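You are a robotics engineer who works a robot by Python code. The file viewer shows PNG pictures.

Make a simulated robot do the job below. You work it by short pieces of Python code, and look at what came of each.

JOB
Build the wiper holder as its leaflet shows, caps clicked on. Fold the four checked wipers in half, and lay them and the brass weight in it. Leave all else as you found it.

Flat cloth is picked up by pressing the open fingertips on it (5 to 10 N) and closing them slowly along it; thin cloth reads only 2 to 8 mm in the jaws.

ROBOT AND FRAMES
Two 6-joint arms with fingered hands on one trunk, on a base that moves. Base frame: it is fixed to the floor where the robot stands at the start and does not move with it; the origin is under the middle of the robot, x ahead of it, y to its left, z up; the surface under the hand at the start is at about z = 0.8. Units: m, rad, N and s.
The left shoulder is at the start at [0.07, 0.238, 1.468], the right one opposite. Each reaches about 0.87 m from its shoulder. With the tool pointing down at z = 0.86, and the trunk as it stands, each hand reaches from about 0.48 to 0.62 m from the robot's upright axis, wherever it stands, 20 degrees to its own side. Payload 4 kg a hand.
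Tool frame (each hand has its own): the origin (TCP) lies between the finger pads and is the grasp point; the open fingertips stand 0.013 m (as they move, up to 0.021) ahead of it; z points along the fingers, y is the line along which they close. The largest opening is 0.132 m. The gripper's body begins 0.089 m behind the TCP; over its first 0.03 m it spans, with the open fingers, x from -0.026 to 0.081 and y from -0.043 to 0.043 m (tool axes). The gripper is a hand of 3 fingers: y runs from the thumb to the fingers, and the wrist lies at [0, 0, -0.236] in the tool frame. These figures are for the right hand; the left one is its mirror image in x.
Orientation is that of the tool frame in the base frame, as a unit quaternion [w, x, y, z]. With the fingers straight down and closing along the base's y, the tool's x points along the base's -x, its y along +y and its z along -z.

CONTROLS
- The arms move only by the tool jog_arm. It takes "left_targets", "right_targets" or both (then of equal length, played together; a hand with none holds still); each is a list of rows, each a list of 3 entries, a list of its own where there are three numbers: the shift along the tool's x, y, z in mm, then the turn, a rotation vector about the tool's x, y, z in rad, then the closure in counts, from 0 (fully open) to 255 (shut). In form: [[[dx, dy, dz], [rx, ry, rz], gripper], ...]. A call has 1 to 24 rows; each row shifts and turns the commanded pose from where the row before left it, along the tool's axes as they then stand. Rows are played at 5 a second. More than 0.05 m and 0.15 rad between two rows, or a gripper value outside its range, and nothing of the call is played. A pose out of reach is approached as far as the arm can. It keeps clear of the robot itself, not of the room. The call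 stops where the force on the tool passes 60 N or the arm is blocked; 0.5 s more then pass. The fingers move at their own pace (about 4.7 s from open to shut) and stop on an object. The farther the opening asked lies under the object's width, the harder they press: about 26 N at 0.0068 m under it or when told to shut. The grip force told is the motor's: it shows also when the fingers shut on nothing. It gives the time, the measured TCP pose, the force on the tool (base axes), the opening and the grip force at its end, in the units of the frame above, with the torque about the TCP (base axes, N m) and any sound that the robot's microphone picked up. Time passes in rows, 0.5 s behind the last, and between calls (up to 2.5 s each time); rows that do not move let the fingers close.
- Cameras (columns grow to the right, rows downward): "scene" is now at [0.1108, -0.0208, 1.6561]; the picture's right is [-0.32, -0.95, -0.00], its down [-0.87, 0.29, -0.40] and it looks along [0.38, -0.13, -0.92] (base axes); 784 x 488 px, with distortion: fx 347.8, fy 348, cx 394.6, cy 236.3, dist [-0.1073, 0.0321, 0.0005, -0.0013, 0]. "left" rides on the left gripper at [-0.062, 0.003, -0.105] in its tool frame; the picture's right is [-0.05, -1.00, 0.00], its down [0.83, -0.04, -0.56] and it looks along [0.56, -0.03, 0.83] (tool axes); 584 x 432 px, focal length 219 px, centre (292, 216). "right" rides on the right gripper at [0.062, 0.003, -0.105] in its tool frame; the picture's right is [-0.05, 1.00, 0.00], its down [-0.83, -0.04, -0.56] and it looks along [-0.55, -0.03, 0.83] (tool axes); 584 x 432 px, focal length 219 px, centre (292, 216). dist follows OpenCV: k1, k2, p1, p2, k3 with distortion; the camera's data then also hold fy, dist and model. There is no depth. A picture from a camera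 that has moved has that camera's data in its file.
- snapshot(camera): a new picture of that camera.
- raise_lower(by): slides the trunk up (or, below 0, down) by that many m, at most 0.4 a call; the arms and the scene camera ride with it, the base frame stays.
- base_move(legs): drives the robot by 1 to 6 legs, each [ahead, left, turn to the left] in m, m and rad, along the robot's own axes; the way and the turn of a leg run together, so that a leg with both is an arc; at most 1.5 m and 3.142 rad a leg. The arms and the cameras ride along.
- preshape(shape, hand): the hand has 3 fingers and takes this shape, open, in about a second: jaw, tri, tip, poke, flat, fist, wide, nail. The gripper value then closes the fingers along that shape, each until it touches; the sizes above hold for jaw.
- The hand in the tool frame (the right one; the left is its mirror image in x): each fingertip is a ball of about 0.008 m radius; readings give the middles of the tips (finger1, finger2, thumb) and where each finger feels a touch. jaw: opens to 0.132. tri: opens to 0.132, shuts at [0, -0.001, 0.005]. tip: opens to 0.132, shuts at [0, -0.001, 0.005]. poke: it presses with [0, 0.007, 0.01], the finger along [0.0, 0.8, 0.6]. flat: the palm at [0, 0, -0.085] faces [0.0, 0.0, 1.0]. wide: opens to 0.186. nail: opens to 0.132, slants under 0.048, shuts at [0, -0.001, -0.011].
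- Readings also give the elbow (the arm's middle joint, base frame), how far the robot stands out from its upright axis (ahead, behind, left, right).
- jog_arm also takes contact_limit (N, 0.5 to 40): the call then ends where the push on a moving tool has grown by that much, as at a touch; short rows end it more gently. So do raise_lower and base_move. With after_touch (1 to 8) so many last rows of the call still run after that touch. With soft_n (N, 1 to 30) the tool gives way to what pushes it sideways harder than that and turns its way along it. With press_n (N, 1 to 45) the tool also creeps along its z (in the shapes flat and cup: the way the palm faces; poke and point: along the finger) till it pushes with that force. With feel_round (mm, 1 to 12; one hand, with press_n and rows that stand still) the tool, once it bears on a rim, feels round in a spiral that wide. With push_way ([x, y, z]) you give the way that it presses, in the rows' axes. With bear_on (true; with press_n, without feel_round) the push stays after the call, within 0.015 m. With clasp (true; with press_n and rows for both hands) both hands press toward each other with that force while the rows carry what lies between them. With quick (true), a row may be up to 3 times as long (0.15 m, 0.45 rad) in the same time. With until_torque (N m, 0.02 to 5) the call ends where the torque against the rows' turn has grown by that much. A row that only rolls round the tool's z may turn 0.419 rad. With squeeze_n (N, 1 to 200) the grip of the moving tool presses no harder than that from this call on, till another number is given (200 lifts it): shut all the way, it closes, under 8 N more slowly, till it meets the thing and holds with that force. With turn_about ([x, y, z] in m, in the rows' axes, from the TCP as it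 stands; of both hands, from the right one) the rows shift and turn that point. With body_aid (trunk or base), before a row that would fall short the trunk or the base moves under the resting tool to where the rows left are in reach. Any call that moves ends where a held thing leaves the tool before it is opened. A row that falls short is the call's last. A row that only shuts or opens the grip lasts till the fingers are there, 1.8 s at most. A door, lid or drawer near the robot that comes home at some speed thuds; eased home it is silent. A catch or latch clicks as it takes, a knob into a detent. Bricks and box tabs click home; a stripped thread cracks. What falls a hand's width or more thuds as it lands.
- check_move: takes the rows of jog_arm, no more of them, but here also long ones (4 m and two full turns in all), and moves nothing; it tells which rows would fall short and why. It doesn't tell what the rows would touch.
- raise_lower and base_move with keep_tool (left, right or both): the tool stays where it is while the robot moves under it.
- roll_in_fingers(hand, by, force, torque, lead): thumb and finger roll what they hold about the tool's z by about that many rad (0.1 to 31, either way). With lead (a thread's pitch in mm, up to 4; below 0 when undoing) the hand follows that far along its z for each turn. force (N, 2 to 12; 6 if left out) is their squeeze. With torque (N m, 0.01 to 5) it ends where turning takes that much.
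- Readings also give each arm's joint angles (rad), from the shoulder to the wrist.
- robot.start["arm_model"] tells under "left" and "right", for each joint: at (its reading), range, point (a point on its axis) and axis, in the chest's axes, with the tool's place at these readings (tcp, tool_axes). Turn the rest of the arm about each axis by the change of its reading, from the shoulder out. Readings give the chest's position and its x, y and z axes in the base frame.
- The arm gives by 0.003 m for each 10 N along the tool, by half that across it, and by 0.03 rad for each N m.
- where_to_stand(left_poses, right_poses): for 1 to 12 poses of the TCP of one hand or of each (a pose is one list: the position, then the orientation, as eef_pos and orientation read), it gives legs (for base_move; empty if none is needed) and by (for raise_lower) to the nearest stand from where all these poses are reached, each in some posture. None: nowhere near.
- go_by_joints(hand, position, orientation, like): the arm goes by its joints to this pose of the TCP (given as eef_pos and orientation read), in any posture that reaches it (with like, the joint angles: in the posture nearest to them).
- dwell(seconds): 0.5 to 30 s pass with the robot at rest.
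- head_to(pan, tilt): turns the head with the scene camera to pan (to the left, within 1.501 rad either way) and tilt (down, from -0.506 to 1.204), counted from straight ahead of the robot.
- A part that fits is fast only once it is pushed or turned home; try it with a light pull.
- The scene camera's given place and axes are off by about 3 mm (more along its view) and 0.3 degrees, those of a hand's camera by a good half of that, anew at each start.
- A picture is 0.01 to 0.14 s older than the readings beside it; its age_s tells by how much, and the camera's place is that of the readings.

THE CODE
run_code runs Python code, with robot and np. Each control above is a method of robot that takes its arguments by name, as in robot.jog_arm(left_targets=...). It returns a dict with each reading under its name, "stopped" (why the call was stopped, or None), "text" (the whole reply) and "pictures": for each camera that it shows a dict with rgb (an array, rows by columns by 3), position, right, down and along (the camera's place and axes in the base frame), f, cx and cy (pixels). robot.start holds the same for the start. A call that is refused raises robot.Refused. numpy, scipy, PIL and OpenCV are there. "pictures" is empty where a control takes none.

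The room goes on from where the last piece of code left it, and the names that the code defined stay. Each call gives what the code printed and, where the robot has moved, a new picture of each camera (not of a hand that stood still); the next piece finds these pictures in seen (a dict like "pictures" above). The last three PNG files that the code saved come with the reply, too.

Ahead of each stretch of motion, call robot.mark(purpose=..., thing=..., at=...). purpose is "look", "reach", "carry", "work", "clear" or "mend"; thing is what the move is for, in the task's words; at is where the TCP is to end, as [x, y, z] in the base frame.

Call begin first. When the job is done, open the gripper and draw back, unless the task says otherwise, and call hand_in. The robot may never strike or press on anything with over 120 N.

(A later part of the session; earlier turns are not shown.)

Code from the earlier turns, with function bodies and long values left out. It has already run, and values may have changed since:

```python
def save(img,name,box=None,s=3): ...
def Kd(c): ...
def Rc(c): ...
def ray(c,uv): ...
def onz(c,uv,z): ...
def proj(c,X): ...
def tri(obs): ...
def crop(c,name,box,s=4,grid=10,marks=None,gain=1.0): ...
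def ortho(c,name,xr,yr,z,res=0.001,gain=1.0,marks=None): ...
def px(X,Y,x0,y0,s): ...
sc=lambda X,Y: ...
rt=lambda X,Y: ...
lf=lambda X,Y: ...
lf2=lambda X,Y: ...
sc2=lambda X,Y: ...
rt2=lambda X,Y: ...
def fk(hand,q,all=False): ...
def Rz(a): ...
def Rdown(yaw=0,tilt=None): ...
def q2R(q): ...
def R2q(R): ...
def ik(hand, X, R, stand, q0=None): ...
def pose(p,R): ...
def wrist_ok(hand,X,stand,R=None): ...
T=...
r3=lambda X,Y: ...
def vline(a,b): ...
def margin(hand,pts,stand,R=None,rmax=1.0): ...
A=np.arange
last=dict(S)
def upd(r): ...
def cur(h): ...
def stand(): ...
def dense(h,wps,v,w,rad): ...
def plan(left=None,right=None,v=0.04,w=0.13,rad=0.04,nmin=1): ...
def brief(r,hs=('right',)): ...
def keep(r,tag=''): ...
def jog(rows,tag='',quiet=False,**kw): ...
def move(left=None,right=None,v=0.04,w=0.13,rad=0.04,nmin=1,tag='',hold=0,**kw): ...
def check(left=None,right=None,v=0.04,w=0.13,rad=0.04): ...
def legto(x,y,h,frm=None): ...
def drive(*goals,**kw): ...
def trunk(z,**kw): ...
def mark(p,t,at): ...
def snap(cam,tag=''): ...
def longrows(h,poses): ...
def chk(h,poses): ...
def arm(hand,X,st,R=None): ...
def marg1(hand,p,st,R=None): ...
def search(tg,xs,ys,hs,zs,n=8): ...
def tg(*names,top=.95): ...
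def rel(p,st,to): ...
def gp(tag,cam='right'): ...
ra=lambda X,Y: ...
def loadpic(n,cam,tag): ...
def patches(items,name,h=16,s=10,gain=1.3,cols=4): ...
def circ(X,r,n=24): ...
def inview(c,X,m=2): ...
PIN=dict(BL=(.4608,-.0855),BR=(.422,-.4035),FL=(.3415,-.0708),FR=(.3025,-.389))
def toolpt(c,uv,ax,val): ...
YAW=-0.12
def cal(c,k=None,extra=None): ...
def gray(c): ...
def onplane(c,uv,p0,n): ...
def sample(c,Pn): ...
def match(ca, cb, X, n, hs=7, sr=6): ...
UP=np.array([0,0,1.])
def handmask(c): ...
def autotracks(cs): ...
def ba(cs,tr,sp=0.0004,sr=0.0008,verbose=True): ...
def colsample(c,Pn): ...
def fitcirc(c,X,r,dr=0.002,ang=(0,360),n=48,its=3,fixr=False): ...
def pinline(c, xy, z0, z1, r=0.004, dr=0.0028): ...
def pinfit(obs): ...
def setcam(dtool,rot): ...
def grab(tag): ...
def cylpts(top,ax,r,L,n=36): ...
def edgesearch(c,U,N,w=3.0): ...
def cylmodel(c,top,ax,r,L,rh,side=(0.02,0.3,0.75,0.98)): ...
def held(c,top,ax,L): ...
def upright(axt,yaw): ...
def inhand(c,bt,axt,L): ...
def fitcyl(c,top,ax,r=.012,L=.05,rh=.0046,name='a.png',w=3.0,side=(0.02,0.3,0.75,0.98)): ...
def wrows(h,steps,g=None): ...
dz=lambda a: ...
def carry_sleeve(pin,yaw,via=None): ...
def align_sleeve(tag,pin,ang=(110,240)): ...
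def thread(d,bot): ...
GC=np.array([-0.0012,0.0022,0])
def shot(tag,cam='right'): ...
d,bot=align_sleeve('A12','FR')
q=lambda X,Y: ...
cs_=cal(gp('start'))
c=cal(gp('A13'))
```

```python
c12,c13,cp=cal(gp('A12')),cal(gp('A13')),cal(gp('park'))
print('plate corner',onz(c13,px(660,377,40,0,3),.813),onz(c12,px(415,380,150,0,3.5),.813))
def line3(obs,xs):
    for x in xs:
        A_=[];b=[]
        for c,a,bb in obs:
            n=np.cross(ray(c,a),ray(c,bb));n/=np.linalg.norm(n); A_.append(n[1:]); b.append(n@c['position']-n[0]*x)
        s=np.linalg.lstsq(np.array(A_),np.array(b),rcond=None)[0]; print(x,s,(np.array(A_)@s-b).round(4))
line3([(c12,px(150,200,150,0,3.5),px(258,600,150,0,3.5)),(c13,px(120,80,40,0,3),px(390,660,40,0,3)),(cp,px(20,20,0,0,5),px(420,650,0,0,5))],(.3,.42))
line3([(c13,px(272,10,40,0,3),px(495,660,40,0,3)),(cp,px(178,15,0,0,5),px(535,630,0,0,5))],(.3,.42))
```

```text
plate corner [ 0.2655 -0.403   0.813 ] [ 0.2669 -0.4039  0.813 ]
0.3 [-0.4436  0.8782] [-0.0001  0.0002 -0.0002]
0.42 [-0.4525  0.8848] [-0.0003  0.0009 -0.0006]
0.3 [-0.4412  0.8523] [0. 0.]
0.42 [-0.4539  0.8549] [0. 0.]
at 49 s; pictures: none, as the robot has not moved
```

```python
T.update(s4=(.685,-.4105,.842),BR=(.423,-.403,.853),bar2=(.58,-.41,.812),RB=(.363,-.396,.872))
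def tg2(*a): return [('right',(T[k][0],T[k][1],z)) for k,zs in a for z in zs]
xs,ys,hs=A(0.0,.21,.02),A(-.1,.1,.02),A(-.3,.21,.05)
zs=(1.36,1.39,1.42,1.45,1.48)
print(search(tg2(('s4',(.842,.90)),('BR',(.853,.955))),xs,ys,hs,zs))
print(search(tg2(('bar2',(.812,.9)),('RB',(.872,.925))),xs,ys,hs,zs))
print(search(tg2(('s4',(.842,.90)),('BR',(.853,.955)),('bar2',(.812,.9)),('RB',(.872,.925))),xs,ys,hs,zs))
cl=gp('A0','left'); st=(-0.0785,0.235,0.099)
def torobot(p,st): return Rz(-st[2])@(np.array(p)-[st[0],st[1],0])
for z in (.15,.25): print([torobot(onz(cl,uv,z),st) for uv in [(449,6),(497,10),(340,10),(420,52),(512,0)]])
cl=gp('park','left')
for z in (.15,.25): print([torobot(onz(cl,uv,z),(-.004,.002,0)) for uv in [(441,9),(486,13),(420,47)]])
crop(gp('A0','left'),'a.png',(320,0,540,80),6,gain=1.6)
```

```text
[[ 0.123  0.2   -0.04  -0.3    1.42 ]
 [ 0.113  0.18  -0.06  -0.25   1.42 ]
 [ 0.112  0.18  -0.08  -0.25   1.42 ]
 [ 0.112  0.2   -0.06  -0.25   1.42 ]
 [ 0.106  0.2   -0.06  -0.25   1.45 ]
 [ 0.106  0.2   -0.02  -0.3    1.42 ]
 [ 0.105  0.18  -0.1   -0.2    1.42 ]
 [ 0.101  0.18  -0.1   -0.2    1.45 ]]
[[ 0.176  0.2   -0.02  -0.3    1.48 ]
 [ 0.175  0.18   0.    -0.3    1.45 ]
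 [ 0.169  0.12  -0.02  -0.3    1.39 ]
 [ 0.168  0.18  -0.04  -0.25   1.48 ]
 [ 0.166  0.18  -0.02  -0.3    1.45 ]
 [ 0.165  0.18   0.02  -0.3    1.45 ]
 [ 0.164  0.12   0.    -0.3    1.39 ]
 [ 0.163  0.2   -0.02  -0.3    1.45 ]]
[[ 0.11   0.2   -0.04  -0.3    1.42 ]
 [ 0.107  0.18  -0.06  -0.25   1.42 ]
 [ 0.106  0.2   -0.06  -0.25   1.45 ]
 [ 0.106  0.2   -0.02  -0.3    1.42 ]
 [ 0.1    0.18  -0.1   -0.2    1.45 ]
 [ 0.1    0.16  -0.08  -0.2    1.42 ]
 [ 0.099  0.2   -0.08  -0.25   1.45 ]
 [ 0.096  0.2   -0.08  -0.2    1.45 ]]
[array([-0.1139,  0.0839,  0.15  ]), array([-0.2665,  0.086 ,  0.15  ]), array([0.2195, 0.1082, 0.15  ]), array([-0.0667,  0.1996,  0.15  ]), array([-0.2994,  0.062 ,  0.15  ])]
[array([-0.0621,  0.104 ,  0.25  ]), array([-0.1982,  0.1059,  0.25  ]), array([0.235 , 0.1257, 0.25  ]), array([-0.0201,  0.2071,  0.25  ]), array([-0.2275,  0.0845,  0.25  ])]
[array([-0.0994,  0.085 ,  0.15  ]), array([-0.2482,  0.0874,  0.15  ]), array([-0.0683,  0.1834,  0.15  ])]
[array([-0.0507,  0.1042,  0.25  ]), array([-0.184 ,  0.1064,  0.25  ]), array([-0.0229,  0.1923,  0.25  ])]
at 49 s; pictures: a.png
```

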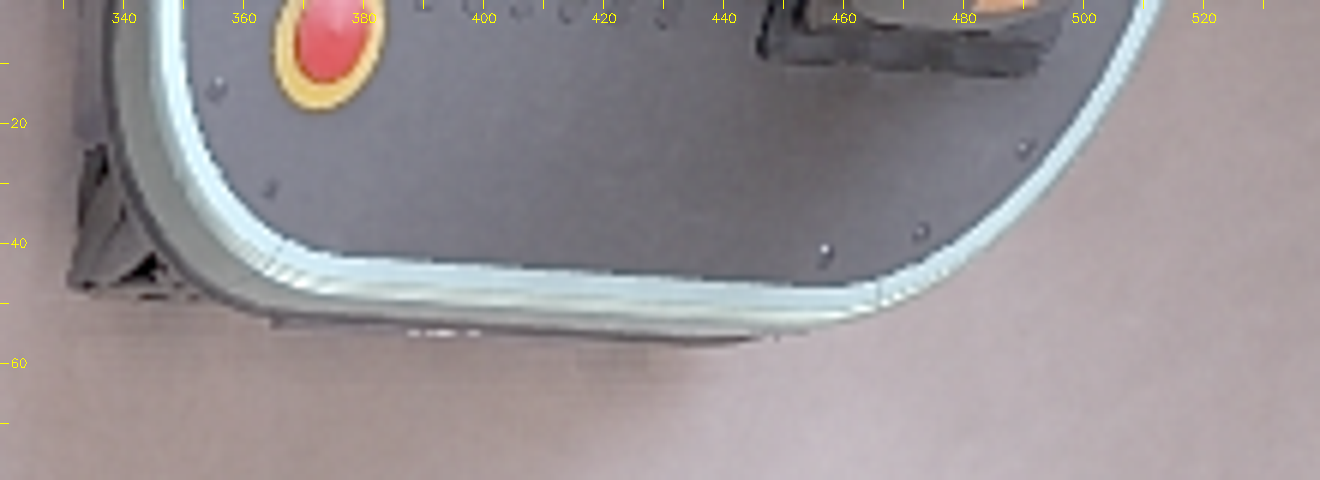

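```python
crop(gp('A10'),'a.png',(40,60,240,150),7,gain=1.8)
crop(gp('A6'),'b.png',(20,60,220,150),7,gain=1.8)
crop(gp('A0','scene'),'c.png',(170,290,370,370),7,gain=1.8)
```

```text
at 49 s; pictures: a.png, b.png, c.png
```

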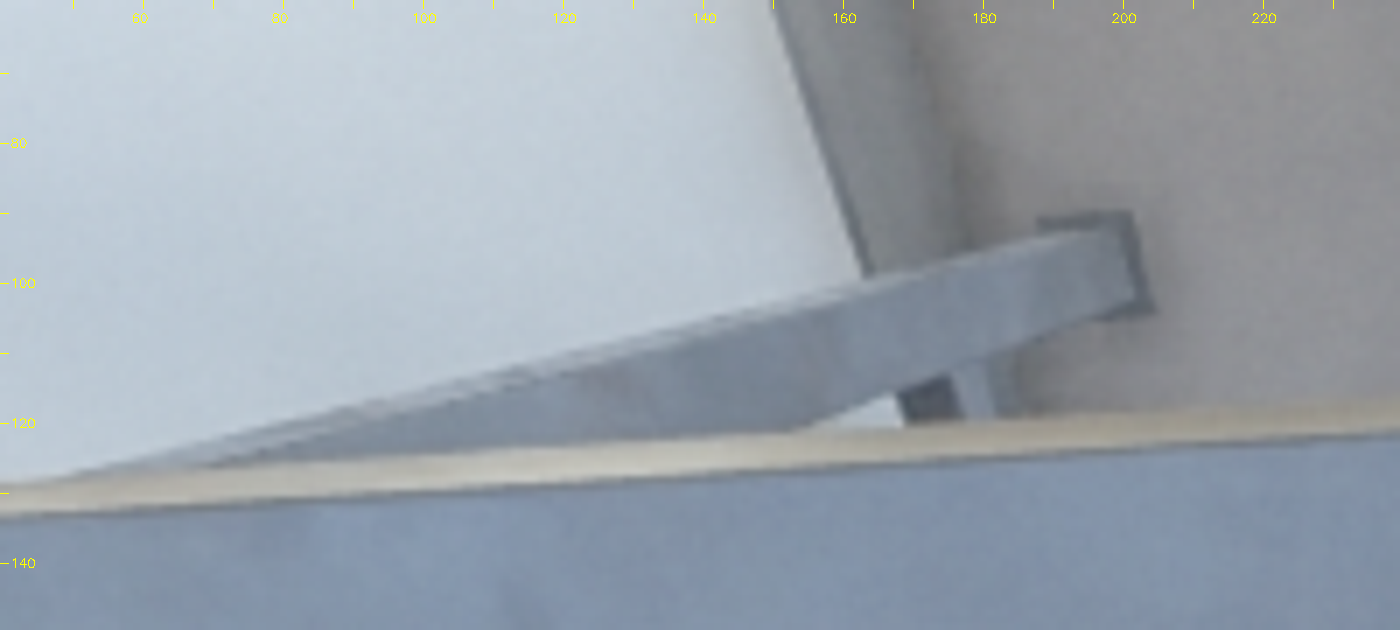

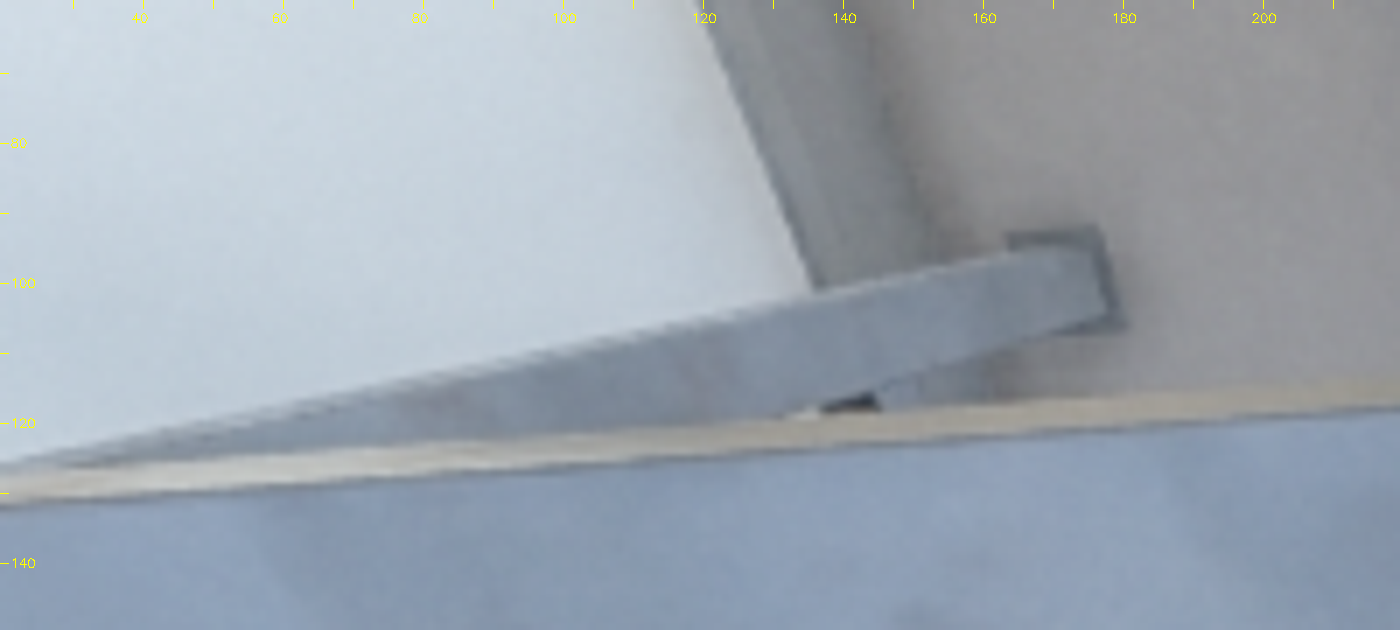

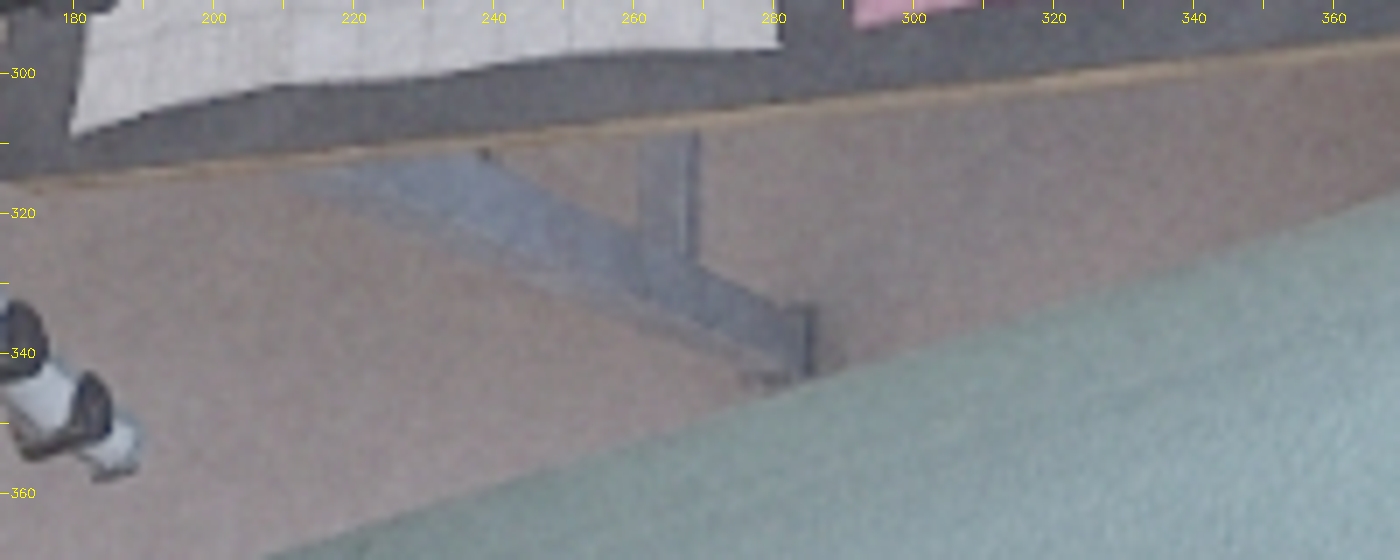

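```python
p0,R0=cur('right')
stB=(0.18,-0.05,-0.25)
W=[dict(p=p0+[0,0.001,.075],R=R0,g=200),dict(p=(.41,-.365,.94),R=Rdown(YAW),g=180)]
pl,Rl=cur('left')
Lw=[dict(p=pl+Rz(.1)@np.array([-.02,.05,0]))]
check(right=W,left=Lw)
for s in np.linspace(0,1,6):
    st=np.array(stand()[:3])*(1-s)+np.array(stB)*s; print(round(float(marg1('right',(.41,-.365,.94),tuple(st)+(1.43,))),3),end=' ')
mark('clear','blue sleeve',p0+[0,0,.08])
r=jog({'right':[[[0,0,0],[0,0,0],200]]})
mark('reach','blue sleeve',(.41,-.365,.94))
r=move(right=W,left=Lw,rad=.018,v=.03)
```

```text
6 rows: every row is in reach
left fingertips at the last pose, as now bent (base frame): [[0.296, 0.641, 0.958], [0.293, 0.665, 0.958], [0.146, 0.639, 0.959]]
right fingertips at the last pose, as now bent (base frame): [[0.399, -0.35, 0.935], [0.423, -0.353, 0.935], [0.407, -0.381, 0.936]]
0.142 0.154 0.182 0.15 0.177 0.141 t 50.2 stopped: None
  right [ 0.3026 -0.3872  0.8529] rpy [ 0.034  0.002 -0.122] F [0.5, 5.8, 1.2] T [-0.21, 0.03, -0.01] open 0.0305 grip 0.1
  | right_touch: [-, -, [-0.0002, -0.0534, -0.029]]
  | right joints allow a turn about the tool's z of: [4.887, -1.047]
t 52.7 stopped: None
  left [0.2204 0.6448 0.9634] rpy [-0.003  0.    -1.475] F [0.3, 0.2, -0.2] T [-0.04, 0.05, 0.0] open 0.132 grip 0.1
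  right [ 0.4093 -0.3682  0.9397] rpy [ 0.002  0.002 -0.122] F [-0.1, 0.1, -0.3] T [-0.02, -0.03, 0.01] open 0.0385 grip 0.0
  | left joints allow a turn about the tool's z of: [3.316, -2.618]
  | right joints allow a turn about the tool's z of: [4.712, -1.047]
at 53 s; pictures: scene, right, left
```

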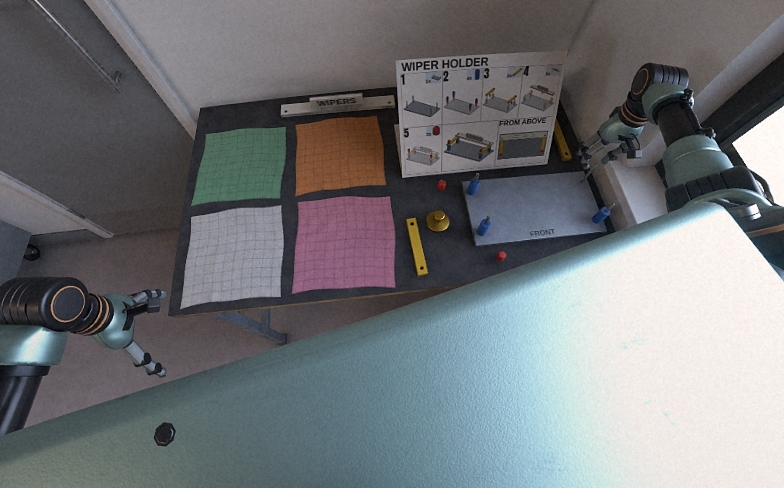

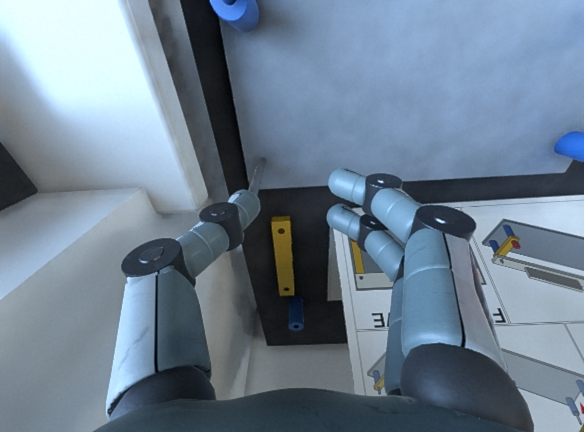

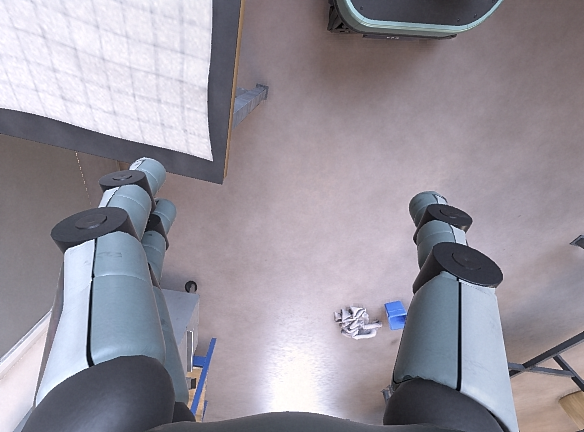

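```python
grab('A14'); c=cal(gp('A14'))
crop(c,'a.png',(0,150,400,432),3.8,gain=1.5)
crop(cal(gp('A12')),'b.png',(60,230,400,432),4.4,gain=1.5)
crop(cal(gp('park')),'c.png',(0,100,300,400),4,gain=1.5)
```

```text
at 53 s; pictures: a.png, b.png, c.png
```

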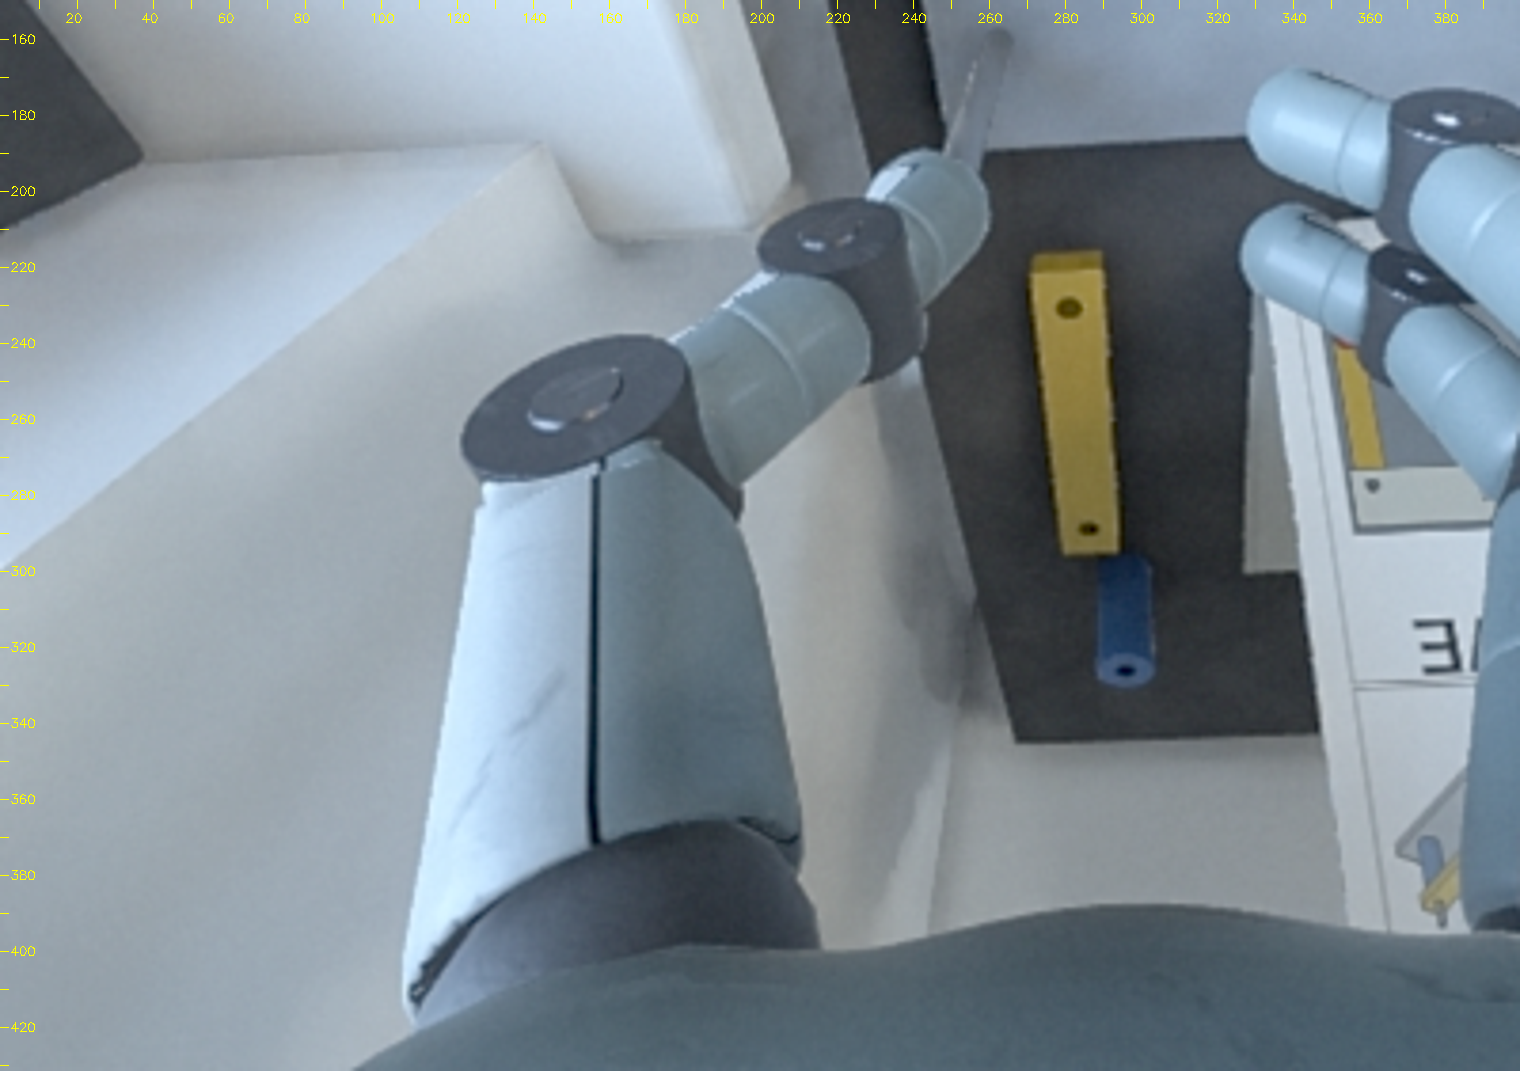

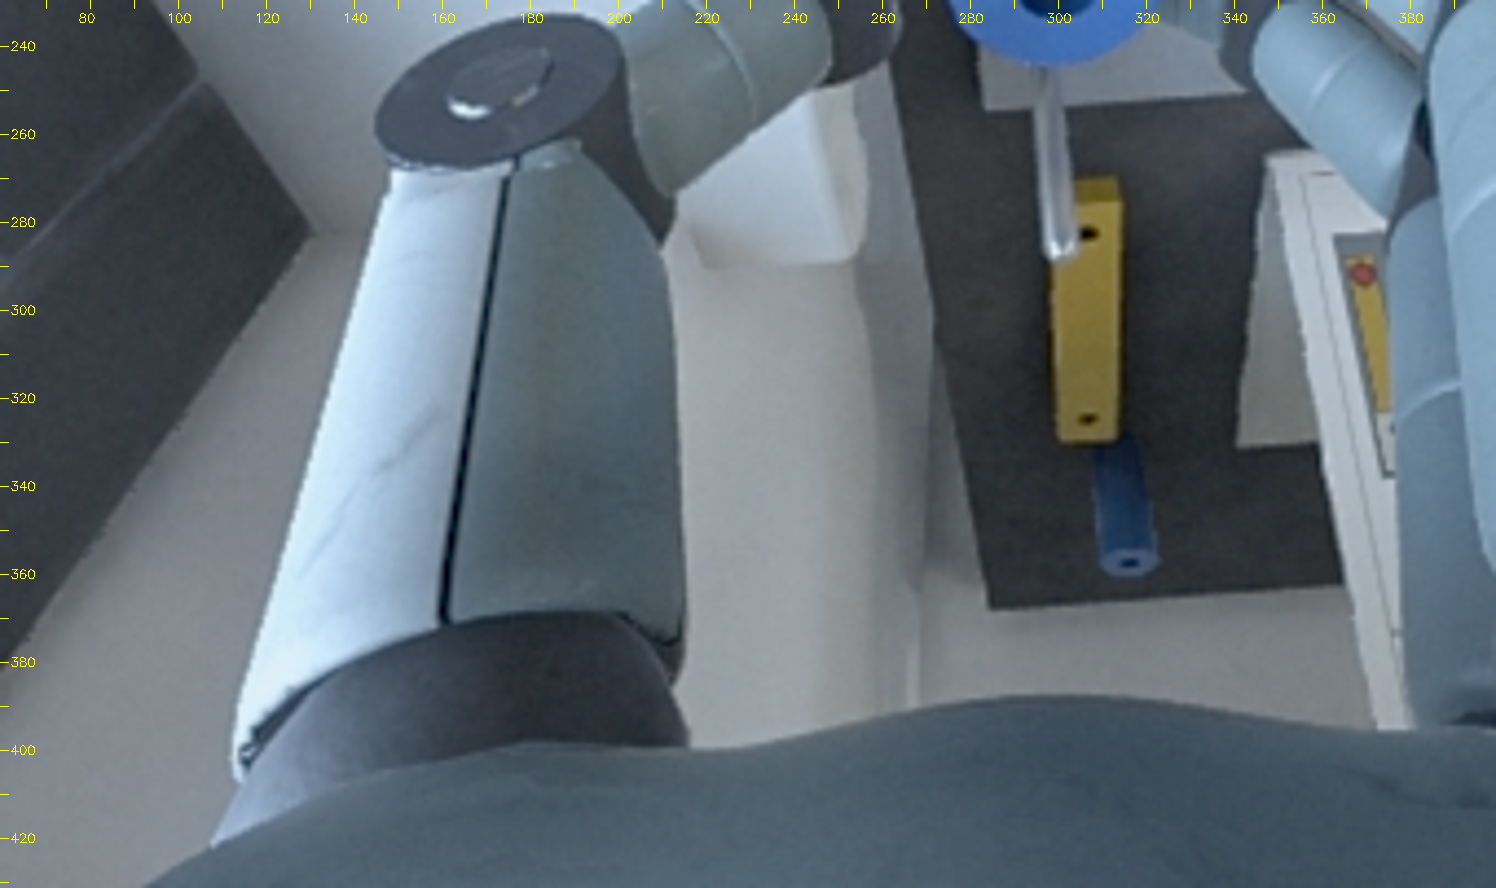

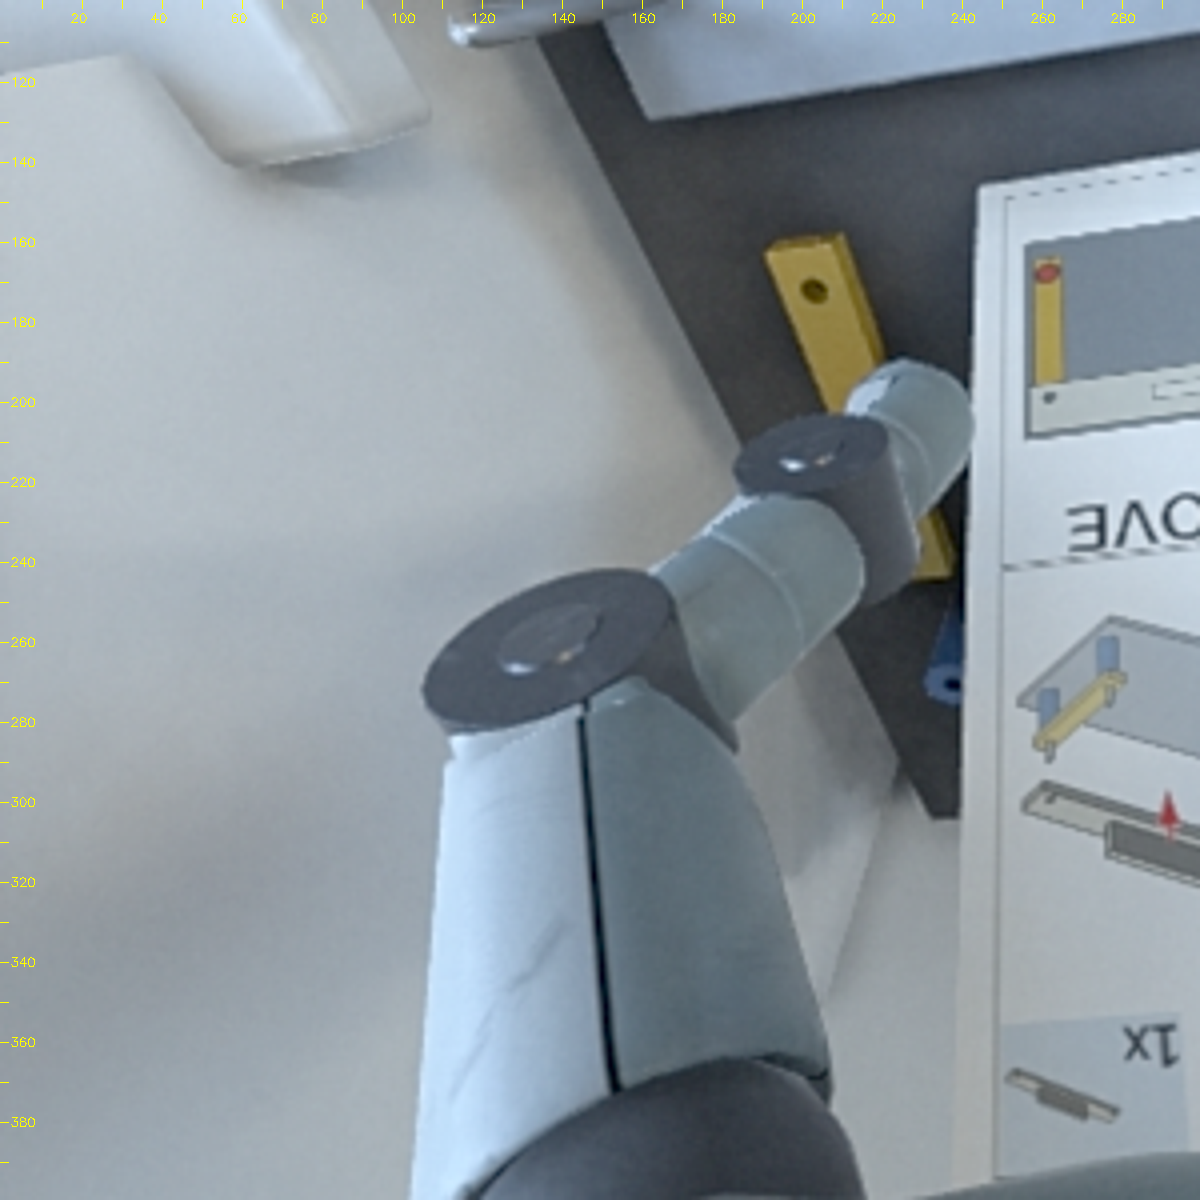

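```python
c14,c12,cp,c0=[cal(gp(t)) for t in('A14','A12','park','start')]
a_=lambda X,Y:(c14,px(X,Y,0,150,3.8)); b_=lambda X,Y:(c12,px(X,Y,60,230,4.4)); p_=lambda X,Y:(cp,px(X,Y,0,100,4)); o_=lambda X,Y:(c0,px(X,Y,0,0,2.5))
print('reveal/sill',tri([a_(540,143),p_(125,53),o_(333,268)]))
print('sill end/wall',tri([a_(600,240),p_(228,162),o_(362,332),b_(705,265)]))
def vfit(obs):
    N=[];b=[]
    for c,uv in obs:
        d=ray(c,uv); n=np.array([-d[1],d[0]]);n/=np.linalg.norm(n); N.append(n); b.append(n@c['position'][:2])
    x=np.linalg.lstsq(np.array(N),np.array(b),rcond=None)[0]; return x,(np.array(N)@x-b).round(4)
print('corner',vfit([a_(932,900),b_(920,680),p_(833,980),o_(517,845)]))
print('table corner',tri([a_(1016,743),b_(989,609),p_(932,818),o_(581,748)]))
print('leaflet back foot',onz(*a_(1244,573),.801),onz(*b_(1237,448),.801))
line3([(c14,a_(1275,400)[1],a_(1347,925)[1]),(c12,b_(1285,260)[1],b_(1377,725)[1]),(cp,p_(978,190)[1],p_(953,1190)[1]),(c0,o_(733,415)[1],o_(719,960)[1])],(.52,.58,.64))
print('s4',tri([a_(1125,671),b_(1129,563),p_(953,684),(c0,px(308,1081,180,0,4))]),onz(*a_(1125,671),.8515))
print('bar2',onz(*a_(1069,307),.8135),onz(*a_(1088,528),.8135))
print('BR',pinline(c14,PIN['BR'],.82,.845),fitcirc(c14,(*PIN['BR'],.813),.004,ang=(90,210),fixr=True))
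```

```text
reveal/sill (array([ 0.4058, -0.4936,  0.8815]), [array([-1.3,  0.5]), array([0.6, 0. ]), array([ 0.7, -0.2])])
sill end/wall (array([ 0.4323, -0.4962,  0.8772]), [array([-0.8, -0.7]), array([0.4, 0.1]), array([-0. ,  0.2]), array([0.3, 0.2])])
corner (array([ 0.8524, -0.5411]), array([ 0.0008,  0.0007,  0.0009, -0.0024]))
table corner (array([ 0.8392, -0.4998,  0.7995]), [array([-0.1, -0.1]), array([ 0.2, -0.1]), array([-0. ,  0.1]), array([-0.2,  0. ])])
leaflet back foot [ 0.7003 -0.3546  0.801 ] [ 0.7024 -0.3547  0.801 ]
0.52 [-0.3366  0.8293] [-0.0005 -0.0002 -0.0002  0.0009]
0.58 [-0.3422  0.9382] [-0.0006  0.0004  0.      0.0002]
0.64 [-0.3478  1.0472] [-0.0007  0.001   0.0003 -0.0005]
s4 (array([ 0.6863, -0.4106,  0.8507]), [array([-0., -0.]), array([ 0.1, -0.1]), array([-0. ,  0.1]), array([-0.1,  0. ])]) [ 0.6851 -0.4104  0.8515]
bar2 [ 0.5203 -0.4021  0.8135] [ 0.6387 -0.4181  0.8135]
BR (array([ 0.4237, -0.4025]), array([0.5059, 0.8626]), np.float64(0.007308247165847656)) (array([ 0.4234, -0.4026,  0.813 ]), 0.004, np.float64(2.716961066774994e-05))
at 53 s; pictures: none, as the robot has not moved
```

```python
PIN['BR']=np.array([.4234,-.4027]); PIN['FR']=np.array([.3042,-.3887])
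mark('reach','blue sleeve',cur('right')[0])
r=drive(stB,keep_tool='right')
print(last['right_elbow'],last['right_joint angles'])
```

```text
t 60.9 stopped: None
  left [0.5926 0.2337 0.9633] rpy [-0.004 -0.002 -1.805] F [0.2, 0.0, 0.0] T [-0.01, 0.04, 0.01] open 0.132 grip 0.0
  right [ 0.4125 -0.3703  0.9405] rpy [ 0.002 -0.002 -0.1  ] F [0.0, 0.1, -0.2] T [-0.01, -0.02, 0.0] open 0.0385 grip 0.0
stand (0.1767, -0.0613, -0.236, 1.4301) [0.42, 0.27, 0.54, 0.32]
[0.105, -0.311, 1.12] [-0.347, 0.073, 0.0, 2.197, 0.075, -1.845, -1.658]
at 61 s; pictures: scene, right, left
```

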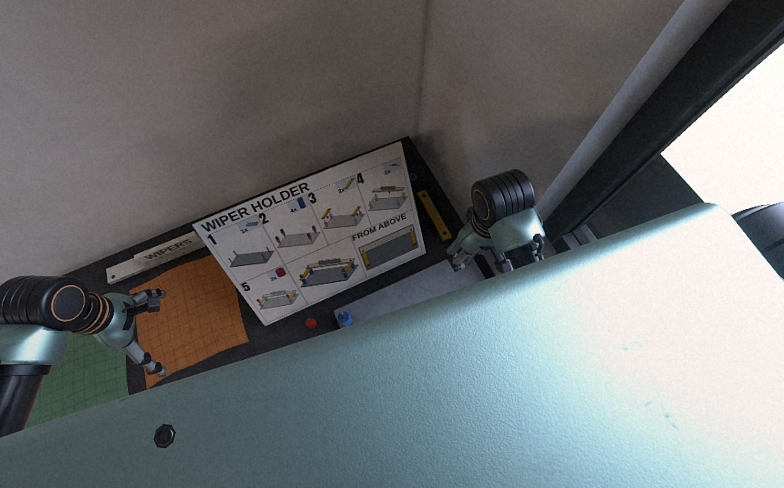

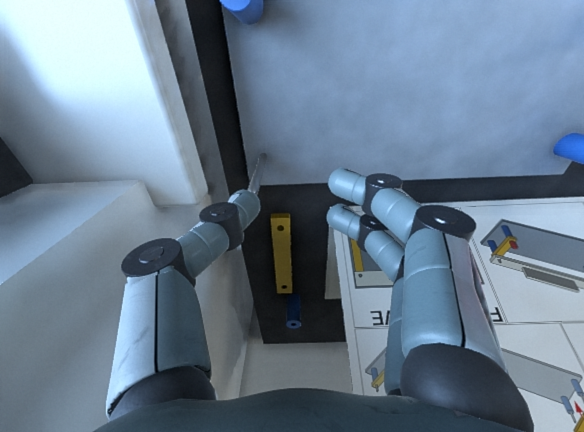

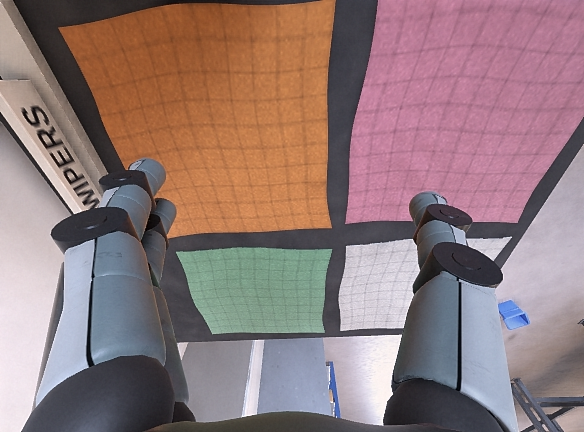

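```python
grab('B0'); c=cal(gp('B0'))
print('BR',pinline(c,PIN['BR'],.82,.845)[0],fitcirc(c,(*PIN['BR'],.813),.004,ang=(90,210),fixr=True)[0],'bar2',fitcirc(c,(.5203,-.4021,.8135),.0048)[0],fitcirc(c14,(.5203,-.4021,.8135),.0048)[0],'s4',fitcirc(c,(.6855,-.4105,.8515),.0046)[0])
TA=np.array([.9939,-.1104,0]); TBv=np.array([.1104,.9939,0])
def seg2(p,a,b):
    t=np.clip((p-a)@(b-a)/((b-a)@(b-a)),0,1); return np.linalg.norm(p-a-t*(b-a))
LE=np.array([.5035,-.3345,0])
def d_leaf(X):
    a=(X-LE)@TA; b=(X-LE)@TBv; p=np.array([a,X[2]])
    d2=min(seg2(p,np.array([0,.801]),np.array([.151,1.066])),seg2(p,np.array([.2,.801]),np.array([.151,1.066])))
    db=max(-b,b-.422,0); return np.hypot(d2,db)
def d_wall(X):
    W0=np.array([.406,-.4936,0]); b=(X-W0)@TBv; a=(X-W0)@TA
    d=b if a>0 or X[2]<.88 else (np.hypot(a,max(b,0)) if b>0 else -a)
    d=min(d,b+.09)
    ds=np.linalg.norm([max(b-.041,0),max(a-.03,0),max(X[2]-.88,.85-X[2],0)])
    back=(np.array([.852,-.541,0])-X)@TA
    return min(d,ds,back)
def spheres(h,p,R,op,st):
    s=1 if h=='right' else -1; y=op/2+.008; k=np.interp(op,[0,.015,.035,.058,.132],[.040,.043,.048,.052,.052]); dp=np.interp(op,[0,.035,.058,.132],[.02,.031,.04,.063])
    L=[]
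    for x,sg in((.012,1),(-.012,1),(0,-1)):
        L+=[((x,sg*y,.005),.008,'tip'),((x,sg*dp,-.021),.014,'dip'),((x,sg*(dp+k)/2,-.036),.015,'mid'),((x,sg*k,-.052),.016,'pip'),((x,sg*(k+.03)/2,-.075),.015,'prox')]
    L+=[((0,yy,z),.03,'palm') for yy in(-.016,.016) for z in(-.11,-.13)]+[((s*.062,.003,-.105),.022,'cam')]+[((0,0,z),.038,'wrist') for z in(-.17,-.2)]+[((0,0,-.236),.048,'wrist')]
    out=[(p+R@np.array(a),r,n) for a,r,n in L]
    A_=arm(h,p,st,R)
    out+=[(A_['wrist']+(A_['elbow']-A_['wrist'])*t,.042,'fore') for t in np.linspace(.1,.9,9)]+[(A_['elbow'],.06,'elbow')]
    return out
def clear(h,poses,op,st=None,every=1):
    st=st or stand(); best={}
    for i,(p,R) in enumerate(poses):
        for X,r,n in spheres(h,p,R,op,st):
            for nm,f in(('leaf',d_leaf),('wall',d_wall)):
                d=f(X)-r
                if d<best.get((nm,n),(9,))[0]: best[(nm,n)]=(round(float(d),4),i)
    print(sorted([(v[0],k,v[1]) for k,v in best.items()])[:6])
s4=np.array([.6855,-.4105,.8515])
Y4=np.radians(62); R4=Rdown(Y4); tgt=s4-R4@GC; tgt[2]=.84
W=[dict(p=(.47,-.395,.935),R=Rdown(np.radians(35)),g=183),dict(p=(.54,-.406,.92),R=R4),dict(p=(tgt[0]-.03,tgt[1]-.002,.885)),dict(p=(tgt[0],tgt[1]-.003,.878),v=.02)]
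rows,ps=plan(right=W,v=.035); clear('right',ps['right'],.036); clear('right',[(tgt,R4)],.036)
check(right=W+[dict(p=tgt)])
print(marg1('right',tgt,stand()))
```

```text
BR [ 0.4233 -0.4029] [ 0.4236 -0.4028  0.813 ] bar2 [ 0.5212 -0.4021  0.8135] [ 0.521  -0.4021  0.8135] s4 [ 0.6859 -0.4098  0.8515]
[(0.0206, ('leaf', 'pip'), 12), (0.0219, ('leaf', 'prox'), 15), (0.0244, ('leaf', 'mid'), 11), (0.0244, ('wall', 'cam'), 9), (0.0252, ('leaf', 'palm'), 14), (0.0254, ('leaf', 'wrist'), 13)]
[(0.0171, ('leaf', 'fore'), 0), (0.0216, ('leaf', 'palm'), 0), (0.0223, ('leaf', 'prox'), 0), (0.0226, ('leaf', 'wrist'), 0), (0.0267, ('leaf', 'mid'), 0), (0.0269, ('leaf', 'pip'), 0)]
16 rows: every row is in reach
right fingertips at the last pose, as now bent (base frame): [[0.657, -0.412, 0.834], [0.669, -0.39, 0.834], [0.712, -0.427, 0.835]]
0.07951604084460451
at 61 s; pictures: scene
```

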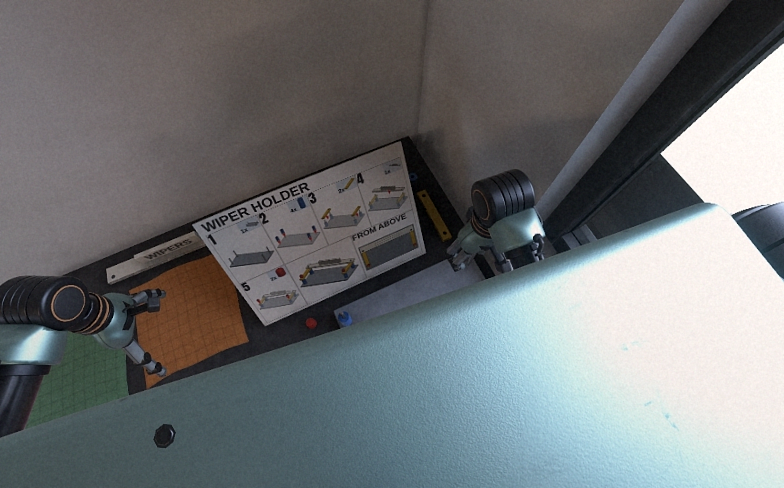

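```python
mark('reach','blue sleeve',tgt)
r=move(right=W,v=.033)
```

```text
t 65.2 stopped: None
  right [ 0.6873 -0.4164  0.877 ] rpy [0.001 0.002 1.084] F [-0.1, 0.1, -0.1] T [-0.01, -0.02, 0.0] open 0.037 grip 0.1
  | right joints allow a turn about the tool's z of: [5.76, 0.0]
at 65 s; pictures: scene, right
```

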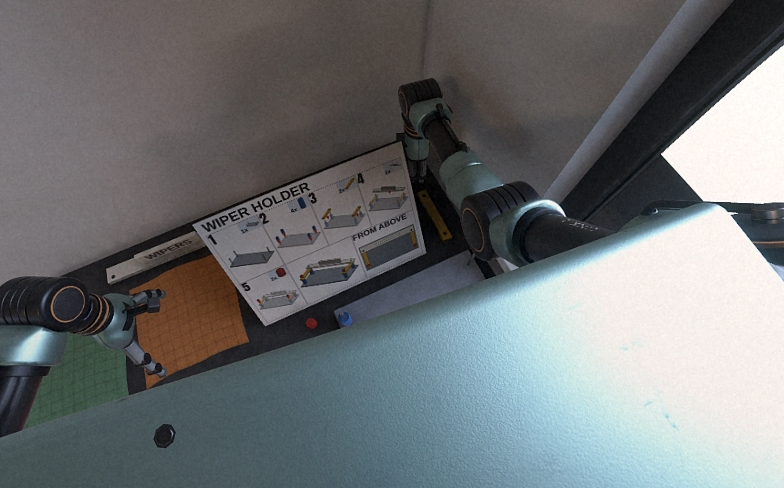

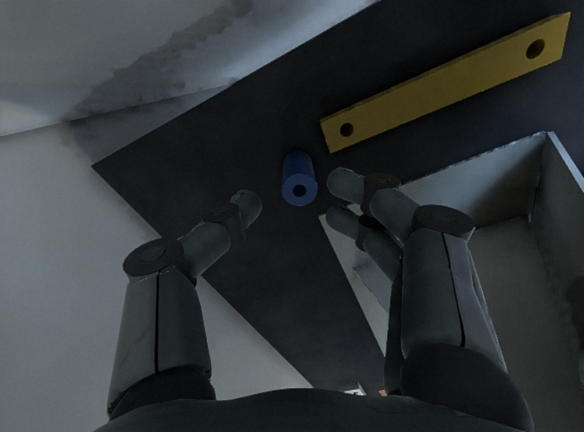

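```python
grab('B1'); c=cal(gp('B1')); print(c['tcp'][0])
top,ax=fitcyl(c,s4,UP,name='a.png'); s4m=fitcirc(c,top,.0046)[0]; print(s4m)
print('bar2',fitcirc(c,(.521,-.4021,.8135),.0048,dr=.003)[0],fitcirc(c,(.640,-.4181,.8135),.0048,dr=.003)[0])
GC=np.array([-0.0014,0.0025,0]); tgt=(top+s4m)/2-R4@GC; tgt[2]=.838; print(tgt)
if np.linalg.norm(top-s4)<.004:
    mark('reach','blue sleeve',tgt)
    r=move(right=[dict(p=tgt,R=R4,g=187)],v=.012)
    c=shot('B2'); top,ax=fitcyl(c,top,UP,name=None); print('in tool',held(c,top,ax,.02))
```

```text
[ 0.6886 -0.4165  0.877 ]
top [ 0.6869 -0.4103  0.8515] bottom [ 0.6872 -0.4099  0.8015] tilt [-0.0062 -0.0087] r 0.01193 res 0.14
[ 0.6871 -0.4102  0.8515]
bar2 [ 0.5234 -0.4025  0.8135] [ 0.6413 -0.4182  0.8135]
[ 0.6885 -0.4127  0.838 ]
t 66.7 stopped: None
  right [ 0.6883 -0.4126  0.8382] rpy [0.001 0.002 1.084] F [0.0, -0.1, 0.0] T [0.03, -0.01, 0.0] open 0.0352 grip 0.0
  | right joints allow a turn about the tool's z of: [5.76, 0.0]
top [ 0.6871 -0.4094  0.8515] bottom [ 0.6873 -0.4091  0.8015] tilt [-0.0046 -0.005 ] r 0.01191 res 0.17
in tool (array([-0.0018,  0.0037,  0.0067]), array([ 0.0082,  0.0015, -1.    ]))
at 67 s; pictures: scene, right, a.png
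```

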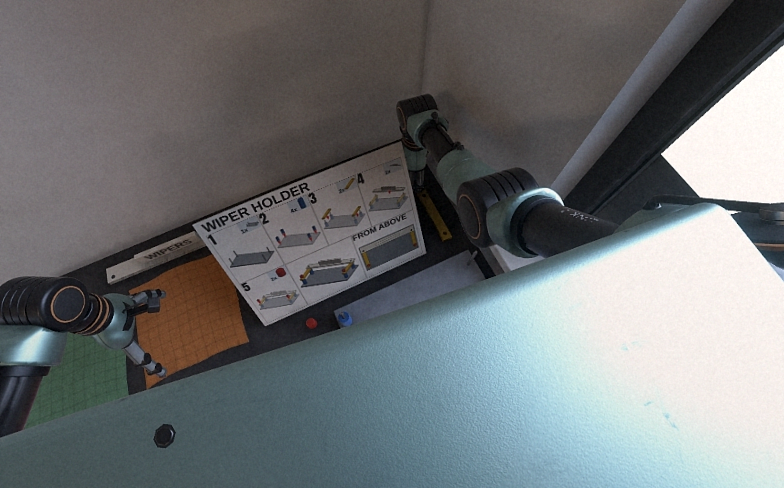

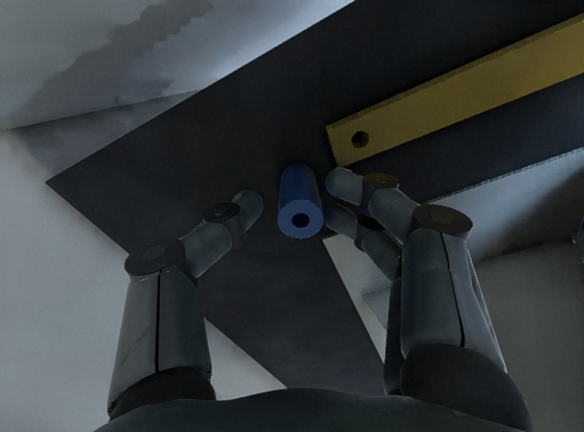

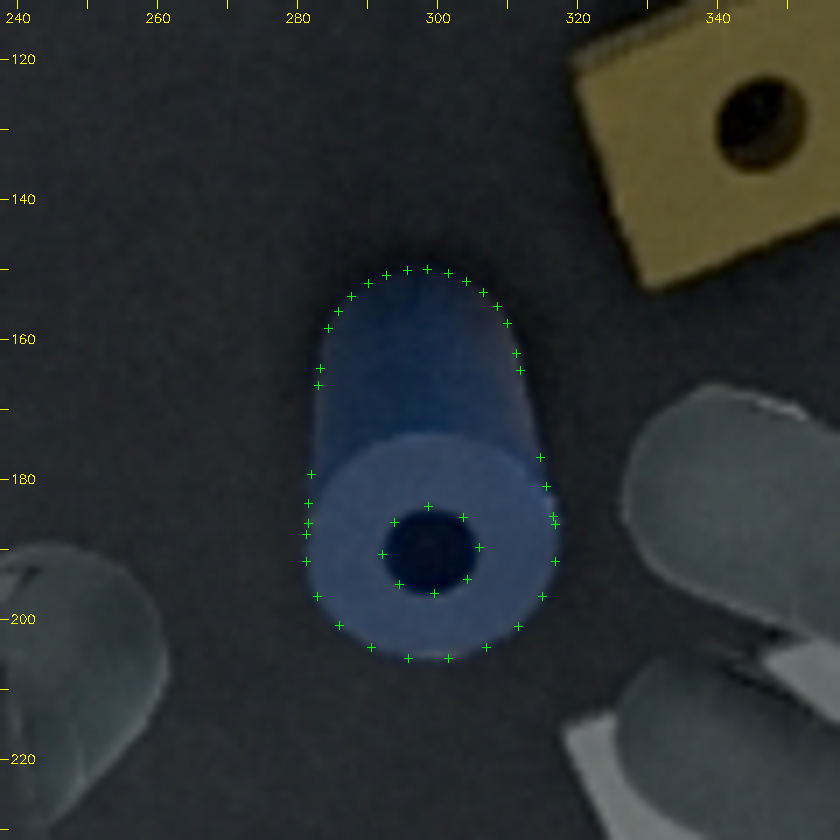

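```python
mark('reach','blue sleeve',cur('right')[0])
r=jog({'right':[[[0,0.9,0],[0,0,0],190],[[0,0,0],[0,0,0],255]]},squeeze_n=16)
c=shot('B3'); top,ax=fitcyl(c,top,UP,name='a.png'); bt,axt=held(c,top,ax,.05); print(bt,axt)
R=upright(axt,np.radians(47)); tgt=np.r_[PIN['BR'],0.9055]-R@bt; print(tgt)
p0,R0=cur('right')
W=[dict(p=p0+[0,-.003,.035],v=.02),dict(p=(.54,-.407,.94),R=R0),dict(p=tgt+[0,0,.013],R=R),dict(p=tgt,v=.012)]
rows,ps=plan(right=W,v=.035); clear('right',ps['right'],.016); clear('right',[(tgt-[0,0,z],R) for z in(.03,.06,.092)],.036)
check(right=W+[dict(p=tgt-[0,0,.092])])
```

```text
t 68.6 stopped: None
  right [ 0.6877 -0.412   0.8383] rpy [0.001 0.002 1.084] F [0.1, 0.0, -0.1] T [0.01, 0.0, 0.0] open 0.014 grip 11.3
  | right_touch: [[0.0075, 0.0111, 0.0055], [-0.0077, 0.0122, 0.0053], [0.0002, -0.0083, 0.004]]
  | right joints allow a turn about the tool's z of: [5.76, 0.0]
top [ 0.6853 -0.4088  0.8515] bottom [ 0.6875 -0.4089  0.8015] tilt [-0.0429  0.0027] r 0.0117 res 0.15
[-0.0022  0.0028  0.0367] [ 0.0193  0.0386 -0.9991]
[ 0.4255 -0.4067  0.9421]
[(0.0192, ('wall', 'cam'), 9), (0.0203, ('leaf', 'fore'), 0), (0.0211, ('leaf', 'prox'), 0), (0.0219, ('leaf', 'palm'), 0), (0.022, ('leaf', 'pip'), 3), (0.0242, ('leaf', 'mid'), 0)]
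[(0.0123, ('wall', 'mid'), 2), (0.0152, ('wall', 'dip'), 2), (0.0182, ('wall', 'pip'), 2), (0.0241, ('wall', 'tip'), 1), (0.0251, ('wall', 'cam'), 2), (0.0365, ('wall', 'prox'), 2)]
13 rows: every row is in reach
right fingertips at the last pose, as now bent (base frame): [[0.405, -0.404, 0.845], [0.421, -0.387, 0.844], [0.435, -0.416, 0.844]]
at 69 s; pictures: scene, right, a.png
```

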